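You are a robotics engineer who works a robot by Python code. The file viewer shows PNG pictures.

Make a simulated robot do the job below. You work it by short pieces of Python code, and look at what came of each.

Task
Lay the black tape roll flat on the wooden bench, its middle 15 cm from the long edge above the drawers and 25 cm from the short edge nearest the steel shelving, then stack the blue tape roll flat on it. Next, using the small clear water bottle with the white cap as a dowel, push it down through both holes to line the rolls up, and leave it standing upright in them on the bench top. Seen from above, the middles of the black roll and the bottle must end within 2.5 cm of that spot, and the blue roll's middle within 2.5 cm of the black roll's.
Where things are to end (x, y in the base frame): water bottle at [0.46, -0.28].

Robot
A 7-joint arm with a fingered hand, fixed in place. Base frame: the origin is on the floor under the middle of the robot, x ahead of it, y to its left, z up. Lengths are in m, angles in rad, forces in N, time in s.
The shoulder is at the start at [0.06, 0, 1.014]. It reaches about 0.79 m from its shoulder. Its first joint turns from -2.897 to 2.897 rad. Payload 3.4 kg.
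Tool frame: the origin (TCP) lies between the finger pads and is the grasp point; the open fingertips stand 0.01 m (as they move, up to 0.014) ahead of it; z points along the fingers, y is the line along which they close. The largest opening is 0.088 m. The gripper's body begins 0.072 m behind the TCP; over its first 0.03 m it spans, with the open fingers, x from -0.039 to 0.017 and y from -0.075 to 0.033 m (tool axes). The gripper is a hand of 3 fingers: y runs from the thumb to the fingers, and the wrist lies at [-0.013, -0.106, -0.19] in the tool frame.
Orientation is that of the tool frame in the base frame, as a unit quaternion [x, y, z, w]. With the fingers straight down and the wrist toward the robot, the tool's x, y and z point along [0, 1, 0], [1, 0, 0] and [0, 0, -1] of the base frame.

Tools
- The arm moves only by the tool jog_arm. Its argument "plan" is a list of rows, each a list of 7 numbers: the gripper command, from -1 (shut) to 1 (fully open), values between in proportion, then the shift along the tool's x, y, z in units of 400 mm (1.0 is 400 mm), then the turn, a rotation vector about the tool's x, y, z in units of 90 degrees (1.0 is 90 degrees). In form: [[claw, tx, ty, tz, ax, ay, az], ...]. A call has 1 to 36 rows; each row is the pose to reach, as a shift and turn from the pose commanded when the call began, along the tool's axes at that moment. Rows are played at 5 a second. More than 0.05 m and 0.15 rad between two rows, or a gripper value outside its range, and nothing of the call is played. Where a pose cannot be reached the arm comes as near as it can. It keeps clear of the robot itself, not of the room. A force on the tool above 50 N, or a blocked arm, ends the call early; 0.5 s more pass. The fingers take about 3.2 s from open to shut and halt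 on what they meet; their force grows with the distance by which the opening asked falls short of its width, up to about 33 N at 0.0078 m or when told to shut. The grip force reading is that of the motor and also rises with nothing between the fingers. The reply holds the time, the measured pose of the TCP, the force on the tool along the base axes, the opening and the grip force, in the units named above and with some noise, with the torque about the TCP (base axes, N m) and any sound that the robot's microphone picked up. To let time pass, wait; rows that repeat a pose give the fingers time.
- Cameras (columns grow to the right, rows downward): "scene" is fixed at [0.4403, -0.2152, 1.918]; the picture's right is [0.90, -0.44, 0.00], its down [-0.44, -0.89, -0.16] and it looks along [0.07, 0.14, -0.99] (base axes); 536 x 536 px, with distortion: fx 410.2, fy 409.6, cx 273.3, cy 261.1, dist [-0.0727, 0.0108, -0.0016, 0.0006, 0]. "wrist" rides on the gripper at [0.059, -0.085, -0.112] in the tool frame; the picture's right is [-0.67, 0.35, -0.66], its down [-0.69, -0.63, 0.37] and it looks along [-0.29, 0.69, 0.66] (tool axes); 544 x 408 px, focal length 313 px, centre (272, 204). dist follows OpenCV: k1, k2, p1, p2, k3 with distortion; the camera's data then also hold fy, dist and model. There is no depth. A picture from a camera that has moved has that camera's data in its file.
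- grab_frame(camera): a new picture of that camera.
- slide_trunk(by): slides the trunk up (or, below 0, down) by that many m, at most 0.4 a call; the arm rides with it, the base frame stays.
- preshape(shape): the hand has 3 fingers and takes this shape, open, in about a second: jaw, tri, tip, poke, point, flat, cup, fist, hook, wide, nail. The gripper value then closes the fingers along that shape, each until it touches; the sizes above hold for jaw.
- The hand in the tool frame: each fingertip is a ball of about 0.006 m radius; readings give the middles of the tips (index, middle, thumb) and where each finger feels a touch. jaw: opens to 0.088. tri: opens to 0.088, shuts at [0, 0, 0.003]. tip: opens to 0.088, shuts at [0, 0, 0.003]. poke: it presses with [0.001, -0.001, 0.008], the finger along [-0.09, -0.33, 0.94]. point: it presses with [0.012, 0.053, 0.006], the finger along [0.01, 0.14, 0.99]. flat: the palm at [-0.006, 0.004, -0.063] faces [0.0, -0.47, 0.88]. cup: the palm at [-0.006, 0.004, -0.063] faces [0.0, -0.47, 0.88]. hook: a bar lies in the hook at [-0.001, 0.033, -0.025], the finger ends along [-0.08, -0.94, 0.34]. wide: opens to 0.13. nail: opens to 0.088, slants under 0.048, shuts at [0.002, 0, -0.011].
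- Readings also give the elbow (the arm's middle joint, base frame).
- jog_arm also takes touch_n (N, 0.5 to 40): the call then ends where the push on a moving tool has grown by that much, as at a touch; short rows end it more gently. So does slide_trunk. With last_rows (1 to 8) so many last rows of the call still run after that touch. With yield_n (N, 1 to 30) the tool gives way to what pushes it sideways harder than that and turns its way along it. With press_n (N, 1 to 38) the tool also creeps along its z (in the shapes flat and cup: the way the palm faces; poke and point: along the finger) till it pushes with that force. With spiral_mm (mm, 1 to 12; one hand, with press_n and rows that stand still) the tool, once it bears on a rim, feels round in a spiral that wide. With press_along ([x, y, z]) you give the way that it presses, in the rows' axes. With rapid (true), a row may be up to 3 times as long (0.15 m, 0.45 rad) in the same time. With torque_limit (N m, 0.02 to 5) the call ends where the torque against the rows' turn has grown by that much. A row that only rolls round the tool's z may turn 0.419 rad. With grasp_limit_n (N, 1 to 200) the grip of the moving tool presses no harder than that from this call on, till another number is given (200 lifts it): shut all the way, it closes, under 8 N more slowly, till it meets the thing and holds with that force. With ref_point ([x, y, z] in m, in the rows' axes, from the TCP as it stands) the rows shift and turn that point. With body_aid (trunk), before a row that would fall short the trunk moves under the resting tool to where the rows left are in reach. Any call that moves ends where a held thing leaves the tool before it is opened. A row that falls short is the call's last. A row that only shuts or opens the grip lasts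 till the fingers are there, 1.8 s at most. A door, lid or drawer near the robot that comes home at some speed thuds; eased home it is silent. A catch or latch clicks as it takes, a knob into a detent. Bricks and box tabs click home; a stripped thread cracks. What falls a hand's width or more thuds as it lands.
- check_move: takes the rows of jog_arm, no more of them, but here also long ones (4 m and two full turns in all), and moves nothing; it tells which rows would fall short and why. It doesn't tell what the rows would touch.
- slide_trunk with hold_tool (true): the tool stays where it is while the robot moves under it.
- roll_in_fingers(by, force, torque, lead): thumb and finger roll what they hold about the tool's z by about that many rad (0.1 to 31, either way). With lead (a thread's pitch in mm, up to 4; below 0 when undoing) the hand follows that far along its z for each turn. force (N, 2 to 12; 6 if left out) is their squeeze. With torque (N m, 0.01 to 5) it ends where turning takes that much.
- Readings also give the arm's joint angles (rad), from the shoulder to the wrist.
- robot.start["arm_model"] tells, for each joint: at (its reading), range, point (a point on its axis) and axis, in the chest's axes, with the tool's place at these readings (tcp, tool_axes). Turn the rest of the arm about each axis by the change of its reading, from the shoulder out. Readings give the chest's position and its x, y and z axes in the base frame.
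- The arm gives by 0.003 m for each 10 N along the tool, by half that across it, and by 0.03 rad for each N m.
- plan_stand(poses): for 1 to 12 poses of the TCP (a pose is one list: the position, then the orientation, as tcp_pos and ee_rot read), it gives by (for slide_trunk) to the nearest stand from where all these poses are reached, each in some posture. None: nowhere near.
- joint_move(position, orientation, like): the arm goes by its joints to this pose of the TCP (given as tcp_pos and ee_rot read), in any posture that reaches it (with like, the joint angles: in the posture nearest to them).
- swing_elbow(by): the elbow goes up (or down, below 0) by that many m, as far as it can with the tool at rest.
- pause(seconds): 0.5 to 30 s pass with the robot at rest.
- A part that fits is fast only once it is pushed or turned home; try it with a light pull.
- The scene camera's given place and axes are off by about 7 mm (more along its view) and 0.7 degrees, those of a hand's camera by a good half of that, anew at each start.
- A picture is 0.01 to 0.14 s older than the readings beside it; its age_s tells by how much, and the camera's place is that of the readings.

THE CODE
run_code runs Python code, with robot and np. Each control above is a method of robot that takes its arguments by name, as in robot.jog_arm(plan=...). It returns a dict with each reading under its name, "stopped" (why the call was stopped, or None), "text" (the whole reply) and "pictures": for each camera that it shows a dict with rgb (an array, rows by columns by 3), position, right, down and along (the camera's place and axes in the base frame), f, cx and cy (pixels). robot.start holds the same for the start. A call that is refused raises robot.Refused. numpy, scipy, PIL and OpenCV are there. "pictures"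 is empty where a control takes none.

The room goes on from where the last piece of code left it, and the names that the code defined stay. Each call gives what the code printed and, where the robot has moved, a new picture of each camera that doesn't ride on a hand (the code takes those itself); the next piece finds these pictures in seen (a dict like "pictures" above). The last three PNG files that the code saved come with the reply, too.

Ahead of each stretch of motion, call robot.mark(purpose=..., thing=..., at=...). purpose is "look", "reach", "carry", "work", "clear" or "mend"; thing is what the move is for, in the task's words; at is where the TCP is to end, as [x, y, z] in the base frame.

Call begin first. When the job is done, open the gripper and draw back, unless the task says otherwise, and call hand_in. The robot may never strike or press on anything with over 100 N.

Request:
begin()

```text
The code runs in /workdir/runs/start0.
t: 0.0
tcp_pos: [0.3887, 0.0992, 1.2018]
ee_rot: [0.707, 0.707, 0.001, 0.0]
ft_force: [-0.6, 1.0, 1.0]
ft_torque: [0.0, 0.02, 0.02]
gripper_width: 0.0878
gripper_force: 0.2
shape: jaw
fingertips: [[0.0055, 0.0489, 0.0019], [-0.0091, 0.05, 0.0029], [0.0001, -0.0496, 0.0006]]
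joint angles: [0.024, -0.339, 0.265, 1.607, -0.07, 1.232, 0.257]
elbow: [0.0071, 0.0065, 1.2716]
trunk travel left (down, up): [-0.487, 0.103]
chest position: [-0.0009, 0.001, 1.0134]
chest axes: [[1.0, 0.0002, 0.0007], [-0.0002, 1.0, -0.0007], [-0.0007, 0.0007, 1.0]]
at 0 s; pictures: scene
```

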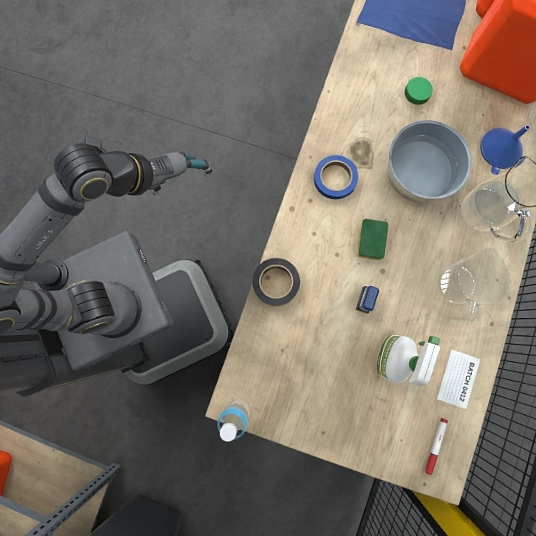

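```python
import json
s=robot.start
for k,v in s.items():
    if k not in('pictures',): print(k, v if k!='text' else '')
for c,p in s['pictures'].items():
    print(c,{k:v for k,v in p.items() if k!='rgb'})
from PIL import Image
im=Image.fromarray(s['pictures']['scene']['rgb']); im.resize((1608,1608),Image.LANCZOS).save('scene0.png')
w=robot.grab_frame(camera='wrist')
print({k:v for k,v in w['pictures']['wrist'].items() if k!='rgb'})
Image.fromarray(w['pictures']['wrist']['rgb']).resize((1088,816),Image.LANCZOS).save('w0.png')
```

```text
stopped None
text 
t 0.0
tcp_pos [0.3887, 0.0992, 1.2018]
ee_rot [0.707, 0.707, 0.001, 0.0]
ft_force [-0.6, 1.0, 1.0]
ft_torque [0.0, 0.02, 0.02]
gripper_width 0.0878
gripper_force 0.2
shape jaw
fingertips [[0.0055, 0.0489, 0.0019], [-0.0091, 0.05, 0.0029], [0.0001, -0.0496, 0.0006]]
joint angles [0.024, -0.339, 0.265, 1.607, -0.07, 1.232, 0.257]
elbow [0.0071, 0.0065, 1.2716]
trunk travel left (down, up) [-0.487, 0.103]
chest position [-0.0009, 0.001, 1.0134]
chest axes [[1.0, 0.0002, 0.0007], [-0.0002, 1.0, -0.0007], [-0.0007, 0.0007, 1.0]]
arm_model {'at': [0.02409, -0.33807, 0.26477, 1.60762, -0.06946, 1.23308, 0.25656], 'range': [[-2.86234, 2.86234], [-1.46608, 2.05949], [-2.56563, 2.56563], [0.03491, 2.56563], [-2.86234, 2.86234], [-2.00713, 2.00713], [-3.00197, 3.00197]], 'point': [[0.0606, -0.0006, -0.1532], [0.0607, -0.0007, 0.0003], [0.0349, -0.0001, 0.074], [0.006, 0.0095, 0.257], [0.0881, 0.0338, 0.318], [0.2841, 0.0843, 0.3781], [0.3263, 0.0843, 0.3222]], 'axis': [[-0.0007, 0.0007, -1.0], [0.024, 0.9997, 0.0006], [-0.3309, 0.0074, 0.9436], [-0.2237, 0.9709, -0.086], [0.9283, 0.2391, 0.2847], [-0.2026, 0.9674, -0.152], [0.6017, 0.0005, -0.7987]], 'slides': [False, False, False, False, False, False, False], 'tcp': [0.39, 0.0971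, 0.1883], 'tool_axes': [[0.0002, 1.0, 0.0007], [1.0, -0.0002, -0.0001], [-0.0001, 0.0007, -1.0]]}
scene {'position': array([ 0.4403, -0.2152,  1.918 ]), 'right': array([ 0.8974, -0.4412,  0.    ]), 'down': array([-0.4357, -0.8862, -0.1574]), 'along': array([ 0.0694,  0.1413, -0.9875]), 'f': 410.2, 'cx': 273.3, 'cy': 261.1, 'fy': 409.6, 'dist': array([-0.0727,  0.0108, -0.0016,  0.0006,  0.    ]), 'model': 'radial', 'age_s': 0.056}
wrist {'position': array([0.3023, 0.1572, 1.3152]), 'right': array([ 0.3468, -0.6691,  0.6573]), 'down': array([-0.629 , -0.6858, -0.3662]), 'along': array([ 0.6958, -0.2863, -0.6587]), 'f': 312.6, 'cx': 272.0, 'cy': 204.0, 'age_s': 0.051}
{'position': array([0.3023, 0.1572, 1.3152]), 'right': array([ 0.3468, -0.6691,  0.6573]), 'down': array([-0.629 , -0.6858, -0.3662]), 'along': array([ 0.6958, -0.2863, -0.6587]), 'f': 312.6, 'cx': 272.0, 'cy': 204.0, 'age_s': 0.051}
at 0 s; pictures: scene0.png, w0.png
```

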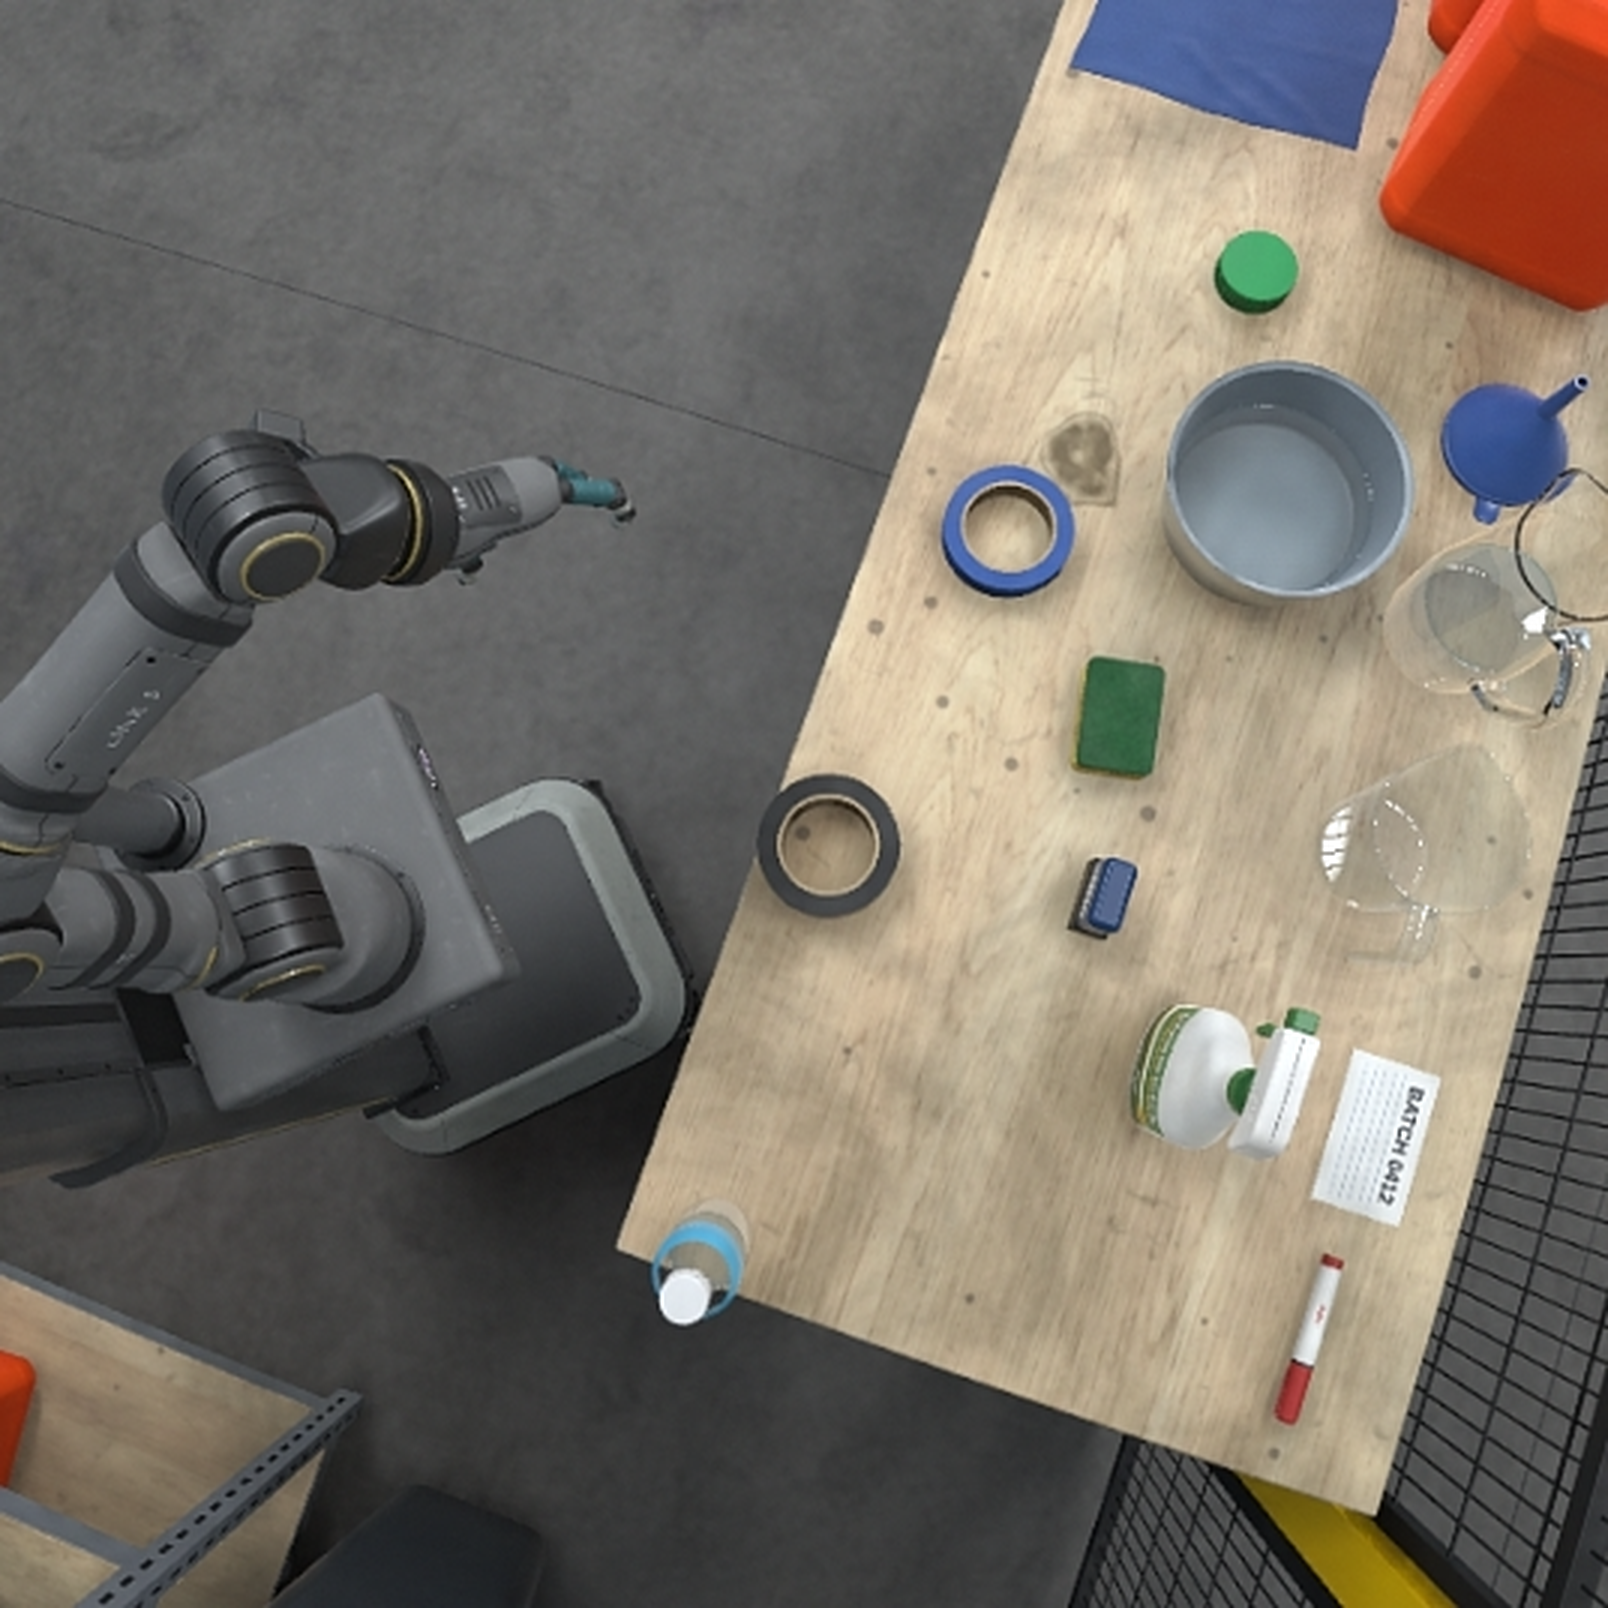

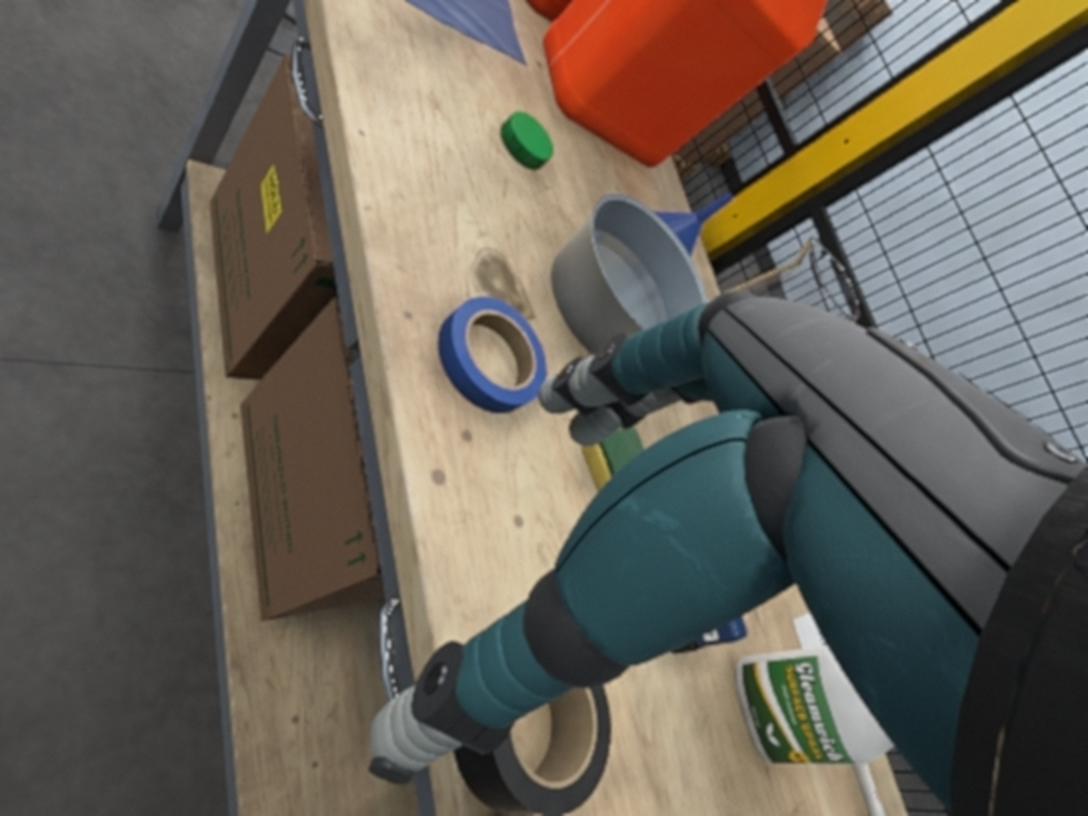

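```python
import cv2
from scipy.spatial.transform import Rotation as Rot
from scipy.optimize import least_squares
def ray(c,u,v):
    f=c['f']; fy=c.get('fy',f)
    if 'dist' in c:
        K=np.array([[f,0,c['cx']],[0,fy,c['cy']],[0,0,1]])
        x,y=cv2.undistortPoints(np.array([[[u,v]]],float),K,np.array(c['dist'],float))[0,0]
    else: x,y=(u-c['cx'])/f,(v-c['cy'])/fy
    d=np.array(c['along'])+x*np.array(c['right'])+y*np.array(c['down'])
    return np.array(c['position']),d/np.linalg.norm(d)
def proj(c,P):
    P=np.atleast_2d(P)-np.array(c['position'])
    z=P@np.array(c['along']);x=P@np.array(c['right'])/z;y=P@np.array(c['down'])/z
    if 'dist' in c:
        k1,k2,p1,p2,k3=c['dist'];r2=x*x+y*y;g=1+k1*r2+k2*r2**2+k3*r2**3
        x,y=x*g+2*p1*x*y+p2*(r2+2*x*x),y*g+p1*(r2+2*y*y)+2*p2*x*y
    return np.stack([c['cx']+c['f']*x,c['cy']+c.get('fy',c['f'])*y],1)
def onz(c,u,v,z):
    o,d=ray(c,u,v);return o+d*(z-o[2])/d[2]
def tri(obs):
    A=np.zeros((3,3));b=np.zeros(3);rs=[]
    for c,u,v in obs:
        o,d=ray(c,u,v);M=np.eye(3)-np.outer(d,d);A+=M;b+=M@o;rs.append((o,M))
    P=np.linalg.solve(A,b);return P,[np.linalg.norm(M@(P-o)) for o,M in rs]
def crop(c,u0,v0,u1,v1,k,name=None):
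    im=Image.fromarray(c['rgb']).crop((u0,v0,u1,v1)).resize(((u1-u0)*k,(v1-v0)*k),Image.BICUBIC)
    if name: im.save(name)
    return im
S0=s['pictures']['scene'];W0=w['pictures']['wrist']
def up(p,k): return [(p[0]+.5)/k-.5,(p[1]+.5)/k-.5]
for a,b in [((876,627),(438,477)),((931,602),(467,436)),((942,702),(518,521)),((931,470),(408,315)),((986,273),(362,132)),((1258,268),(532,138)),((1008,527),(504,350))]:
    P,e=tri([(S0,*up(a,3)),(W0,*up(b,2))]);print(P.round(4),np.round(e,4))
crop(S0,235,240,320,325,12,'a.png');crop(S0,195,380,280,465,12,'b.png');crop(S0,295,135,380,220,12,'c.png')
```

```text
[0.6113 0.0302 0.8841] [0.0079 0.0079]
[0.6647 0.029  0.885 ] [0.0076 0.0076]
[ 0.631  -0.0548  0.8892] [0.0078 0.0078]
[0.7239 0.14   0.8795] [0.0062 0.0062]
[0.8635 0.2962 0.8744] [0.0031 0.0031]
[1.0799 0.1796 0.902 ] [0.0037 0.0037]
[0.7501 0.0535 0.9126] [0.0063 0.0063]
at 0 s; pictures: a.png, b.png, c.png
```

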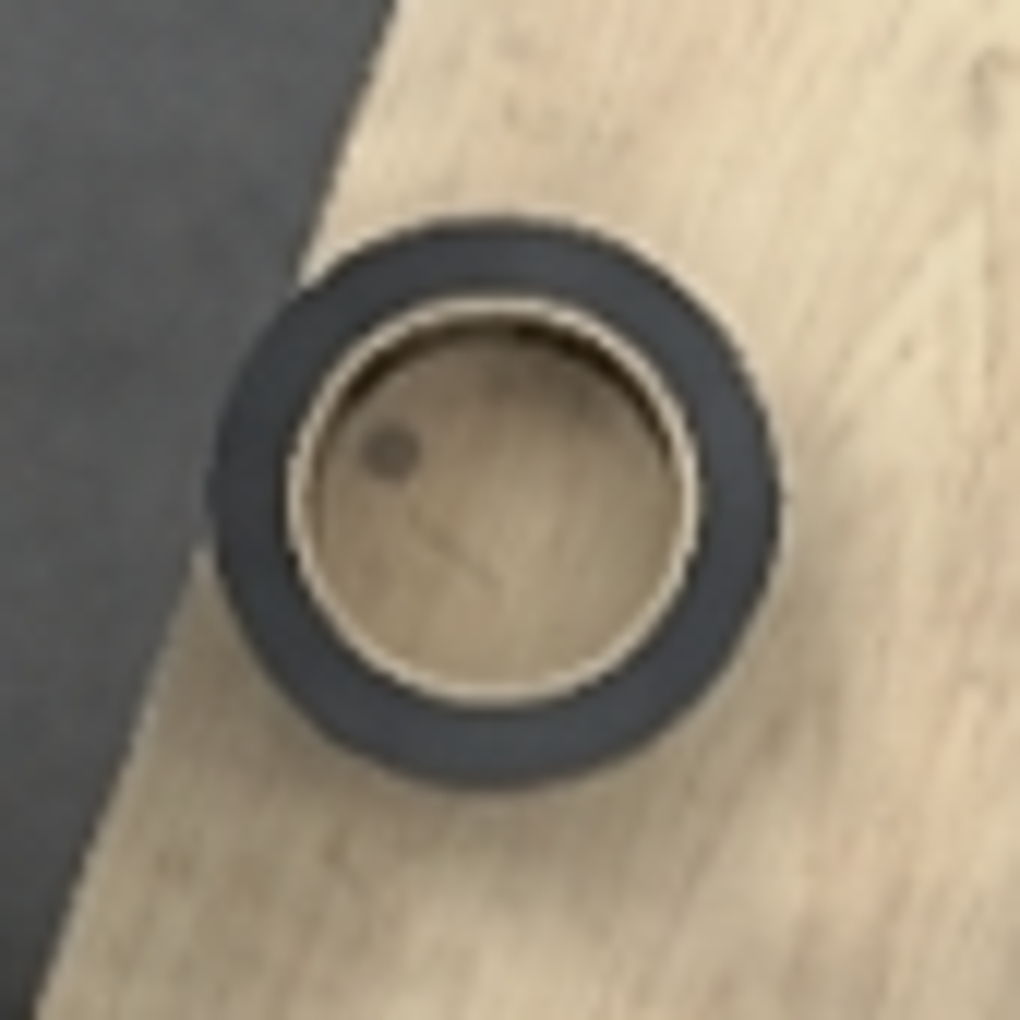

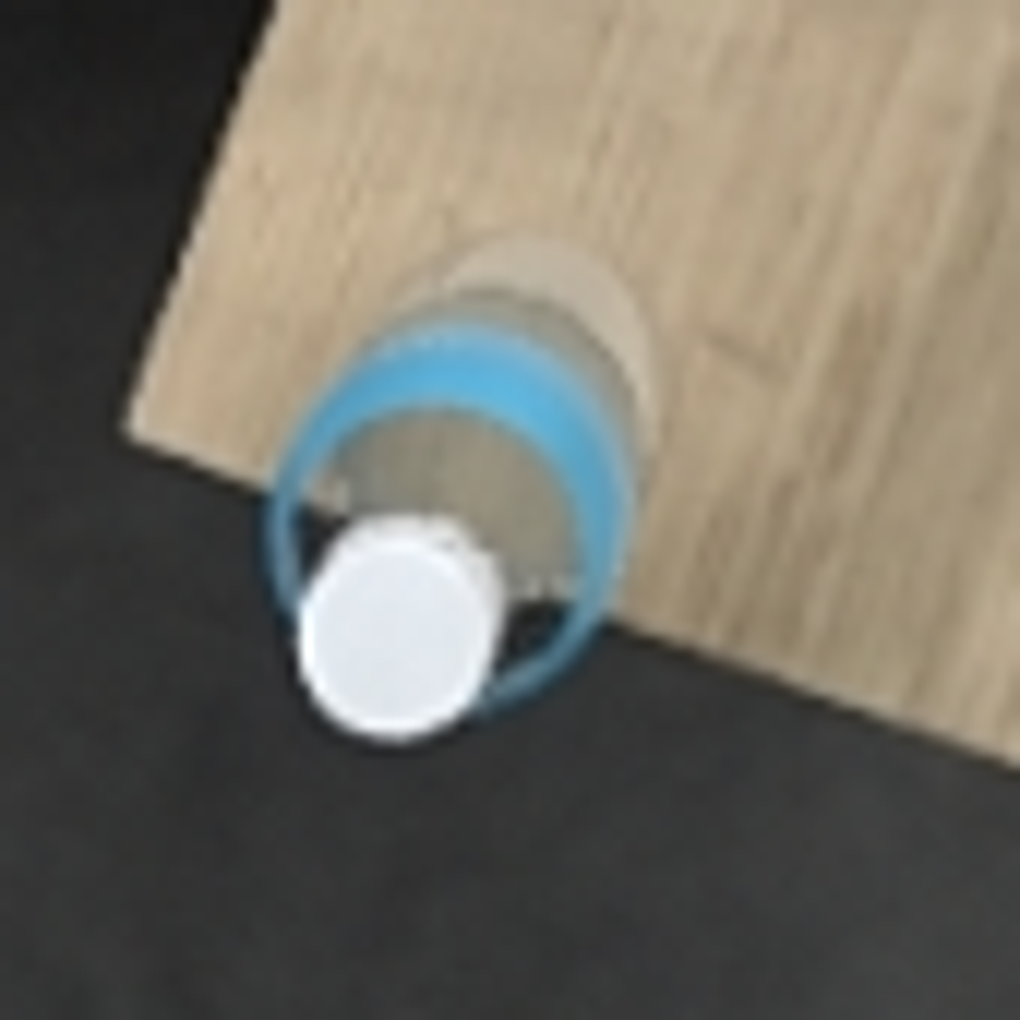

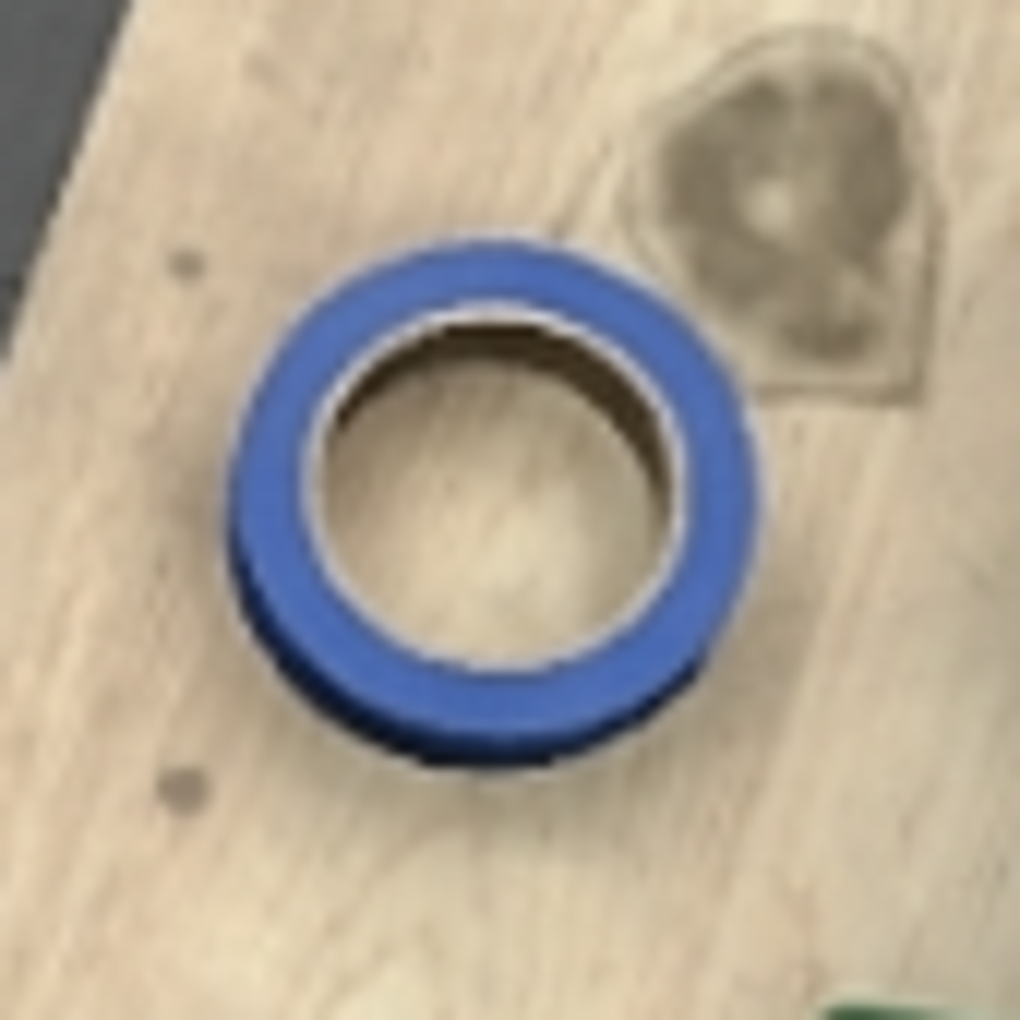

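```python
def cp(u0,v0,k,p): return [u0+(p[0]+.5)/k-.5,v0+(p[1]+.5)/k-.5]
for zb in (0.87,0.885,0.90):
    C=onz(S0,*cp(195,380,12,(120,436)),zb)
    L=onz(S0,*up((1063,2),3),zb); L2=onz(S0,*cp(235,240,12,(395,5)),zb); Sh=onz(S0,*up((1379,1515),3),zb)
    e1=(L-C)/np.linalg.norm(L-C); e2=(Sh-C)/np.linalg.norm(Sh-C)
    print(zb,'corner',C.round(4),'e1',e1.round(3),(L2-C)/np.linalg.norm(L2-C),'e2',e2.round(3),e1@e2,np.linalg.norm(Sh-C),'target',(C+.25*e1+.15*e2).round(4))
    zt=zb+.048
    print(' black',onz(S0,*cp(235,240,12,(495,503)),zt).round(4),np.linalg.norm(onz(S0,*cp(235,240,12,(207,503)),zt)-onz(S0,*cp(235,240,12,(783,503)),zt)),np.linalg.norm(onz(S0,*cp(235,240,12,(305,503)),zt)-onz(S0,*cp(235,240,12,(683,503)),zt)))
    zt=zb+.025
    print(' blue',onz(S0,*cp(295,135,12,(495,488)),zt).round(4),np.linalg.norm(onz(S0,*cp(295,135,12,(230,488)),zt)-onz(S0,*cp(295,135,12,(760,488)),zt)),np.linalg.norm(onz(S0,*cp(295,135,12,(320,488)),zt)-onz(S0,*cp(295,135,12,(673,488)),zt)))
    print(' bottle base',onz(S0,*cp(195,380,12,(515,380)),zb).round(4))
    for h in (.14,.16,.18,.2):
        print('   cap',h,onz(S0,*cp(195,380,12,(395,643)),zb+h).round(4),np.linalg.norm(onz(S0,*cp(195,380,12,(298,643)),zb+h)-onz(S0,*cp(195,380,12,(492,643)),zb+h)))
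    print('  label',np.linalg.norm(onz(S0,*cp(195,380,12,(265,520)),zb+.09)-onz(S0,*cp(195,380,12,(628,570)),zb+.09)))
# fingertips in scene
R=Rot.from_quat(s['ee_rot']).as_matrix()
tips=np.array(s['tcp_pos'])+np.array(s['fingertips'])@R.T
print(proj(S0,tips),proj(W0,tips))
from PIL import ImageDraw
def overlay(c,box,k,pts,name,col='red',r=3):
    im=crop(c,*box,k);d=ImageDraw.Draw(im)
    for u,v in proj(c,pts):
        x=(u-box[0]+.5)*k;y=(v-box[1]+.5)*k;d.ellipse((x-r,y-r,x+r,y+r),fill=col)
    im.save(name)
overlay(S0,(140,135,225,220),12,tips,'a.png')
overlay(W0,(160,130,360,408),5,tips,'b.png')
```

```text
0.87 corner [ 0.1899 -0.3387  0.87  ] e1 [0.712 0.702 0.   ] [0.71200042 0.70217904 0.        ] e2 [ 0.701 -0.713  0.   ] -0.0009031746414124726 0.6640265629860861 target [ 0.4732 -0.2702  0.87  ]
 black [ 0.4937 -0.1202  0.918 ] 0.11763179030039893 0.07718505345690006
 blue [0.7601 0.0638 0.895 ] 0.11626234024782198 0.07742723539894428
 bottle base [ 0.2683 -0.364   0.87  ]
   cap 0.14 [ 0.2522 -0.376   1.01  ] 0.03452736377311139
   cap 0.16 [ 0.2563 -0.3725  1.03  ] 0.03376684915255828
   cap 0.18 [ 0.2605 -0.369   1.05  ] 0.03300633453200515
   cap 0.2 [ 0.2646 -0.3654  1.07  ] 0.032245819911451964
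  label 0.06889643930652062
0.885 corner [ 0.1935 -0.3369  0.885 ] e1 [0.712 0.702 0.   ] [0.71200042 0.70217904 0.        ] e2 [ 0.701 -0.713  0.   ] -0.0009031746414122836 0.6545223659967813 target [ 0.4768 -0.2684  0.885 ]
 black [ 0.4929 -0.1216  0.933 ] 0.115867313445893 0.07602727765504659
 blue [0.7554 0.0597 0.91  ] 0.1145576138512263 0.07629193869221498
 bottle base [ 0.2707 -0.3618  0.885 ]
   cap 0.14 [ 0.2553 -0.3734  1.025 ] 0.0339569778076965
   cap 0.16 [ 0.2594 -0.3698  1.045 ] 0.03319646318714344
   cap 0.18 [ 0.2636 -0.3663  1.065 ] 0.03243594856659028
   cap 0.2 [ 0.2677 -0.3628  1.085 ] 0.0316754339460372
  label 0.06781768503762933
0.9 corner [ 0.1971 -0.3352  0.9   ] e1 [0.712 0.702 0.   ] [0.71200042 0.70217904 0.        ] e2 [ 0.701 -0.713  0.   ] -0.0009031746414123946 0.6450181690074768 target [ 0.4804 -0.2666  0.9   ]
 black [ 0.4921 -0.1231  0.948 ] 0.11410283659138704 0.07486950185319306
 blue [0.7507 0.0557 0.925 ] 0.11285288745463042 0.07515664198548554
 bottle base [ 0.2732 -0.3597  0.9   ]
   cap 0.14 [ 0.2584 -0.3707  1.04  ] 0.03338659184228169
   cap 0.16 [ 0.2625 -0.3672  1.06  ] 0.032626077221728556
   cap 0.18 [ 0.2667 -0.3636  1.08  ] 0.03186556260117542
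   cap 0.2 [ 0.2708 -0.3601  1.1   ] 0.03110504798062236
  label 0.06673893076873819
[[195.6731215  169.60479403]
 [199.53977823 176.25513867]
 [148.05791933 194.6640208 ]] [[282.66288419 192.33185766]
 [297.88963358 208.56406817]
 [209.44994479 359.42505985]]
at 0 s; pictures: a.png, b.png
```

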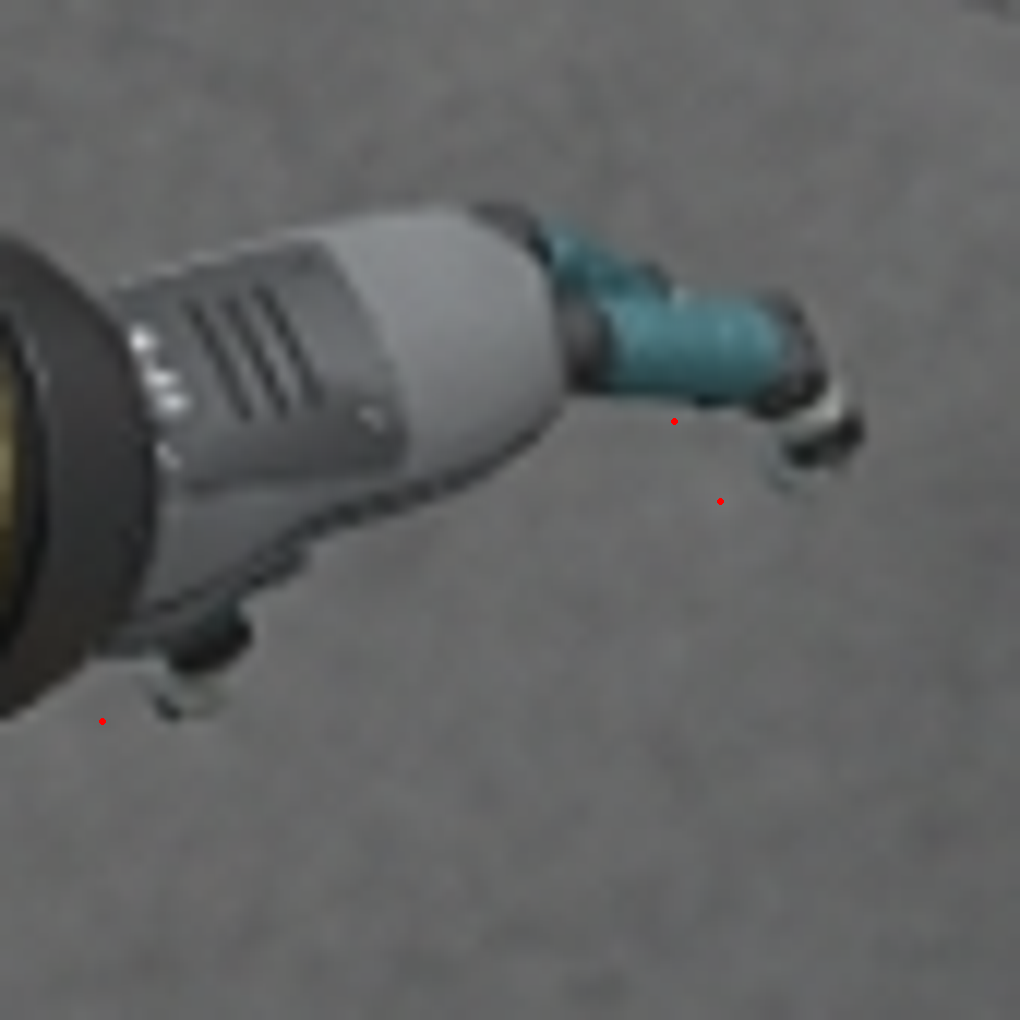

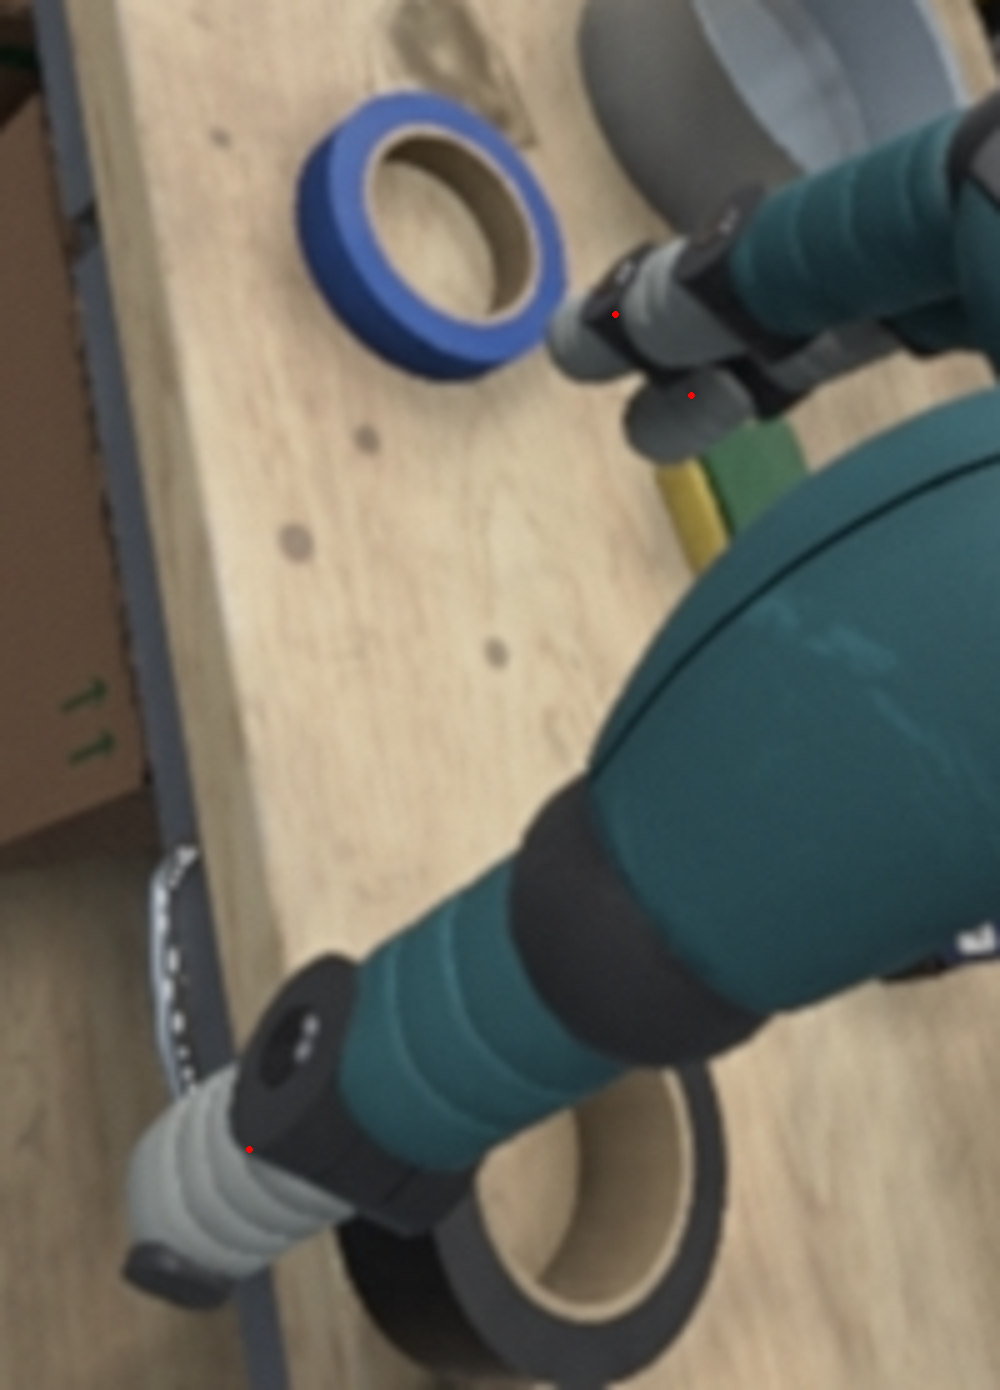

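```python
from scipy.spatial.transform import Slerp
from scipy.interpolate import CubicSpline
R0=np.array([[0,1,0],[1,0,0],[0,0,-1.]]).T
def Rd(yaw,pitch=0): # yaw deg about z; pitch deg (fingers lean outward)
    return Rot.from_euler('z',yaw,degrees=True).as_matrix()@Rot.from_euler('y',-pitch,degrees=True).as_matrix()@R0
def gcmd(wd): return float(np.clip(wd/0.088*2-1,-1,1))
st={'p':np.array(s['tcp_pos']),'R':Rot.from_quat(s['ee_rot']).as_matrix(),'g':1.0,'r':s}
def row(p,R,g):
    return [float(g),*(st['R'].T@(np.array(p)-st['p'])/0.4).tolist(),*(Rot.from_matrix(st['R'].T@R).as_rotvec()/(np.pi/2)).tolist()]
def blend(pts,rad):
    pts=[np.array(p,float) for p in pts];out=[pts[0]]
    for i in range(1,len(pts)-1):
        a,b,c=pts[i-1],pts[i],pts[i+1]
        la,lc=np.linalg.norm(a-b),np.linalg.norm(c-b)
        ra=min(rad,la*(0.6 if i==1 else .5));rc=min(rad,lc*(0.6 if i==len(pts)-2 else .5))
        p0=b+(a-b)/la*ra;p2=b+(c-b)/lc*rc
        for t in np.linspace(0,1,20): out.append((1-t)**2*p0+2*t*(1-t)*b+t*t*p2)
    out.append(pts[-1]);return np.array(out)
def path(pts,R=None,g=None,step=0.04,rad=0.06,rwin=(0,1),gwin=(0,1),nmin=3):
    R=st['R'] if R is None else R; g=st['g'] if g is None else g
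    P=blend([st['p'],*pts],rad);L=np.r_[0,np.cumsum(np.linalg.norm(np.diff(P,axis=0),axis=1))]
    ang=np.linalg.norm(Rot.from_matrix(st['R'].T@R).as_rotvec())
    n=int(max(nmin,np.ceil(1.5*L[-1]/step),np.ceil(1.5*ang/0.13/(rwin[1]-rwin[0]))))
    sl=Slerp([0,1],Rot.from_matrix([st['R'],R]));out=[]
    for i in range(1,n+1):
        t=i/n;u=3*t*t-2*t**3
        p=np.array([np.interp(u*L[-1],L,P[:,k]) for k in range(3)])
        ur=np.clip((u-rwin[0])/(rwin[1]-rwin[0]),0,1);ug=np.clip((t-gwin[0])/(gwin[1]-gwin[0]),0,1)
        out.append((p,sl(ur).as_matrix(),st['g']+(g-st['g'])*ug))
    return out
def check(poses): 
    r=robot.check_move(plan=[row(*q) for q in poses]);print(r['text']);return r
def play(poses,**kw):
    r=robot.jog_arm(plan=[row(*q) for q in poses],**kw)
    st['r']=r;st['g']=poses[-1][2]
    if r['stopped'] or 'press_n' in kw or 'yield_n' in kw:
        st['p']=np.array(r['tcp_pos']);st['R']=Rot.from_quat(r['ee_rot']).as_matrix()
    else: st['p'],st['R']=np.array(poses[-1][0]),poses[-1][1]
    print(r['text']);print('err',(np.array(r['tcp_pos'])-poses[-1][0]).round(4),(Rot.from_quat(r['ee_rot'])*Rot.from_matrix(poses[-1][1]).inv()).as_rotvec().round(4))
    return r
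WV={}
def wshot(name,n=4):
    fs=[robot.grab_frame(camera='wrist') for _ in range(n)]
    c=dict(fs[-1]['pictures']['wrist'])
    for k in('position','right','down','along'): c[k]=np.mean([f['pictures']['wrist'][k] for f in fs],0)
    c['rgb']=np.mean([f['pictures']['wrist']['rgb'] for f in fs],0).round().astype(np.uint8)
    WV[name]=c;crop(c,0,0,544,408,3,name+'.png');return c
def sshot(n=4):
    fs=[robot.grab_frame(camera='scene')['pictures']['scene'] for _ in range(n)]
    c=dict(fs[-1]);c['rgb']=np.mean([f['rgb'] for f in fs],0).round().astype(np.uint8);return c
def dirv(yaw): return np.array([np.cos(np.radians(yaw)),np.sin(np.radians(yaw)),0])
def pose7(p,R): return [*map(float,p),*Rot.from_matrix(R).as_quat().tolist()]
T=np.array([0.46,-0.28,0])
ps=[pose7(np.array([.478,-.119,.91])-.048*dirv(-25),Rd(-25)),pose7(T+[0,0,.91]-.048*dirv(-25),Rd(-25)),pose7(np.array([.745,.062,.895])-.048*dirv(5),Rd(5)),pose7(np.array([.745,.062,.99])-.048*dirv(5),Rd(5)),
    pose7([.255,-.36,1.075],Rd(-55)),pose7([.255,-.36,1.19],Rd(-55)),pose7(T+[0,0,1.19],Rd(-40)),pose7(T+[0,0,1.075],Rd(-40))]
print(robot.plan_stand(poses=ps)['text'])
check([(np.array(p[:3]),Rot.from_quat(p[3:]).as_matrix(),0) for p in ps])
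S0=sshot(6);W0=wshot('w0',6);print(W0['position'])
```

```text
by: 0.1
every row is in reach
fingertips at the last pose, as now bent (base frame): [[0.501, -0.309, 1.074], [0.493, -0.321, 1.073], [0.422, -0.249, 1.075]]
[0.3023 0.1572 1.3152]
at 0 s; pictures: scene, w0.png
```

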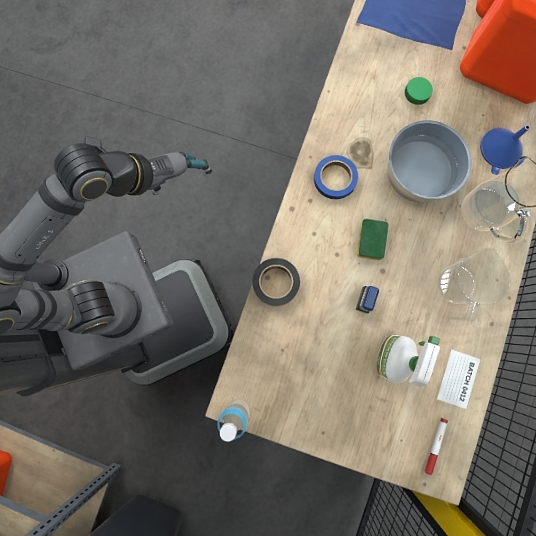

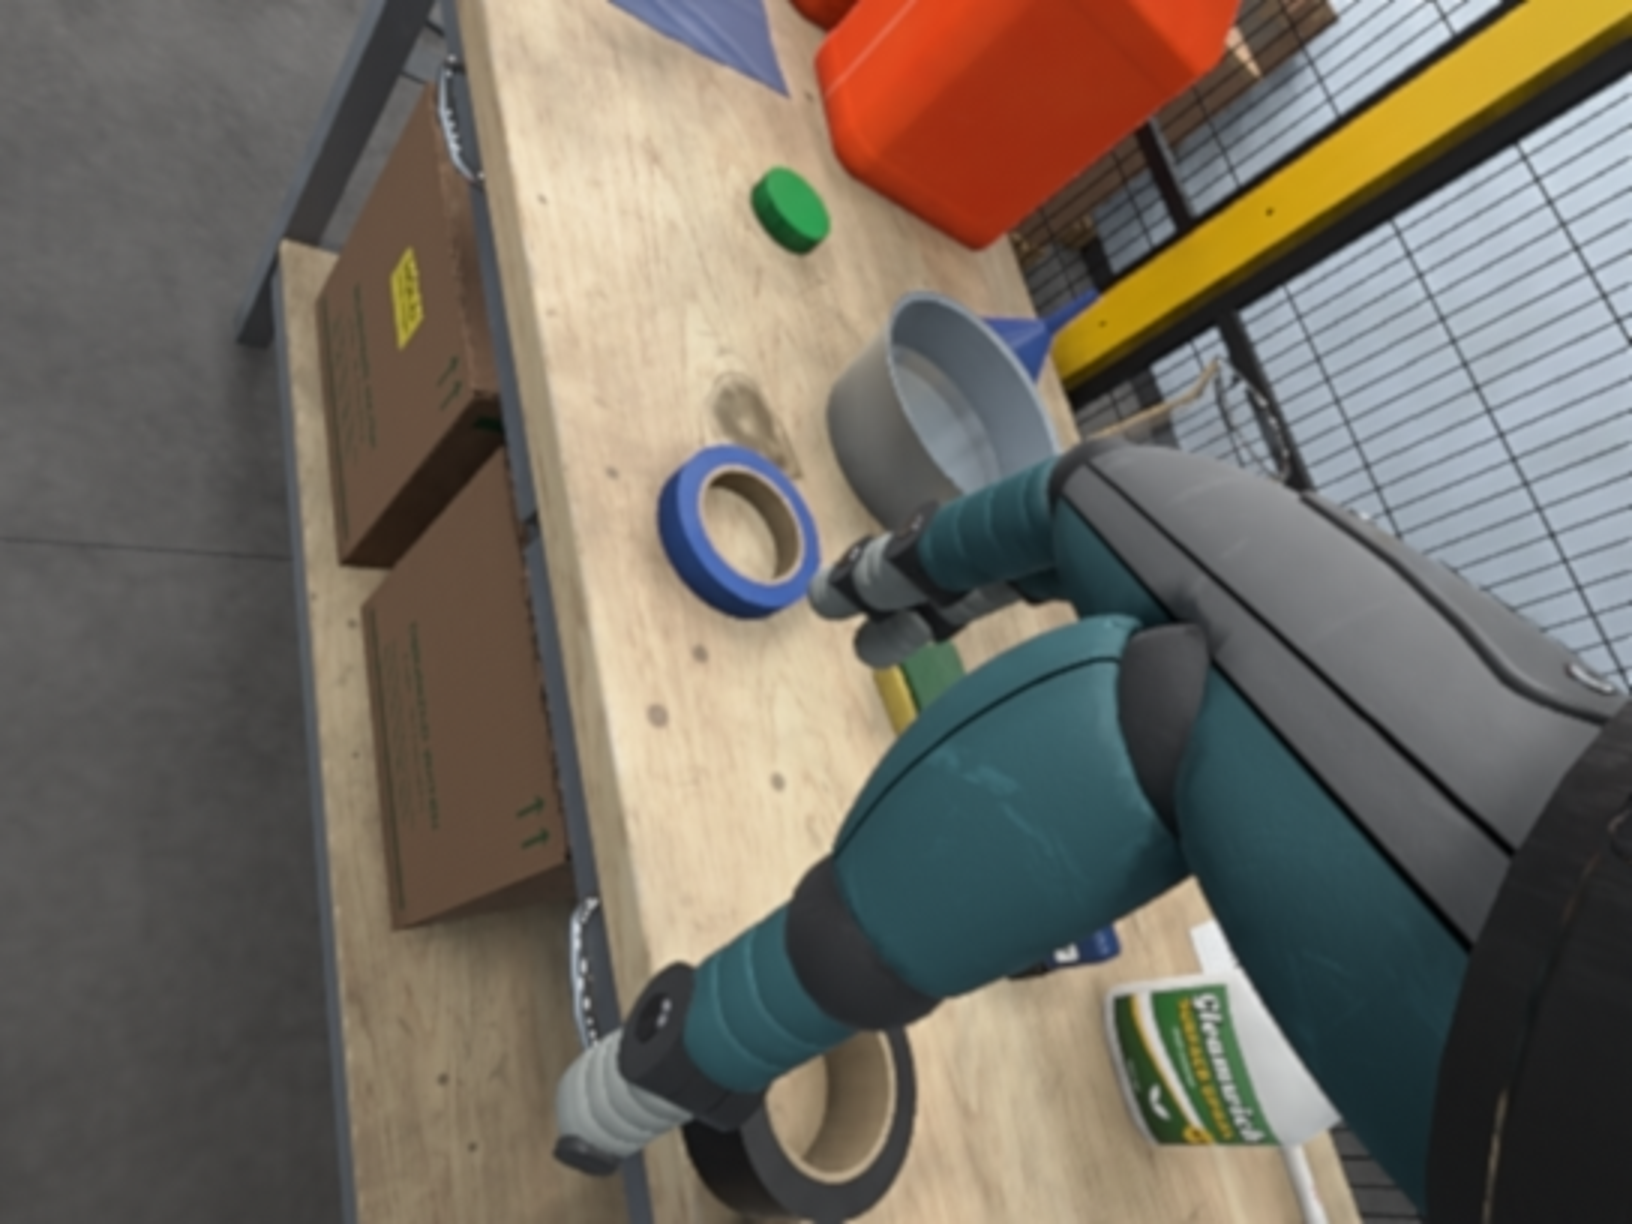

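```python
for p in ps: print(np.round(p[:3],3),robot.plan_stand(poses=[p])['text'])
pre=np.array([.478,-.119,1.0])-.048*dirv(-25)
pp=path([pre+[0,0,.06],pre],Rd(-25),gcmd(.054),rad=.1)
print(len(pp));check(pp)
```

```text
[ 0.434 -0.099  0.91 ] by: 0.0
[ 0.416 -0.26   0.91 ] by: 0.0
[0.697 0.058 0.895] by: 0.0
[0.697 0.058 0.99 ] by: 0.1
[ 0.255 -0.36   1.075] by: 0.0
[ 0.255 -0.36   1.19 ] by: 0.1
[ 0.46 -0.28  1.19] by: 0.1
[ 0.46  -0.28   1.075] by: 0.0
12
every row is in reach
fingertips at the last pose, as now bent (base frame): [[0.481, -0.117, 0.999], [0.476, -0.13, 0.998], [0.389, -0.079, 1.0]]
at 0 s; pictures: scene
```

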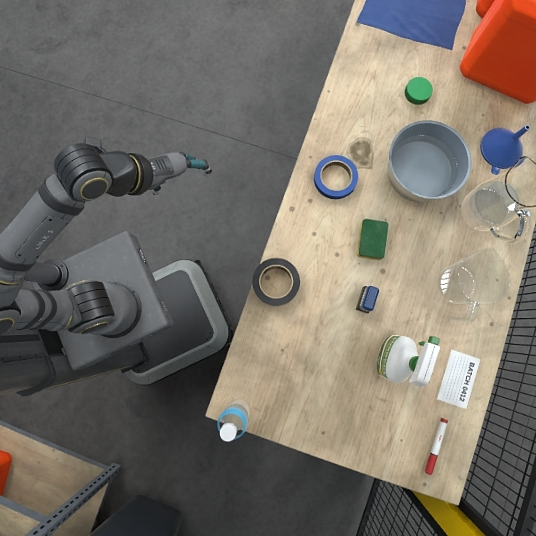

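```python
robot.mark(purpose='reach',thing='black tape roll',at=[.434,-.099,.912])
r=play(pp)
W1=wshot('w1');S1=sshot()
tips=np.array(r['tcp_pos'])+np.array(r['fingertips'])@Rot.from_quat(r['ee_rot']).as_matrix().T
overlay(S1,(215,240,300,325),12,tips,'a.png')
```

```text
t: 3.2
tcp_pos: [0.4353, -0.1012, 1.0031]
ee_rot: [0.842, 0.54, 0.001, 0.0]
ft_force: [0.3, 0.3, -0.4]
ft_torque: [0.04, -0.01, 0.01]
gripper_width: 0.0544
gripper_force: 0.0
shape: jaw
fingertips: [[0.005, 0.0332, 0.0031], [-0.0095, 0.0324, 0.0024], [0.0002, -0.0323, 0.0029]]
joint angles: [0.255, -0.202, 0.009, 2.155, -0.204, 0.56, 0.326]
elbow: [0.0404, 0.0072, 1.2749]
joints allow a turn about the tool's z of: [2.443, -2.793]
trunk travel left (down, up): [-0.487, 0.103]
chest position: [-0.0008, 0.0007, 1.0134]
chest axes: [[1.0, 0.0, 0.0006], [0.0, 1.0, -0.0004], [-0.0006, 0.0004, 1.0]]
err [ 0.0008 -0.0025  0.0031] [ 0.0011 -0.0017  0.006 ]
at 3 s; pictures: scene, w1.png, a.png
```

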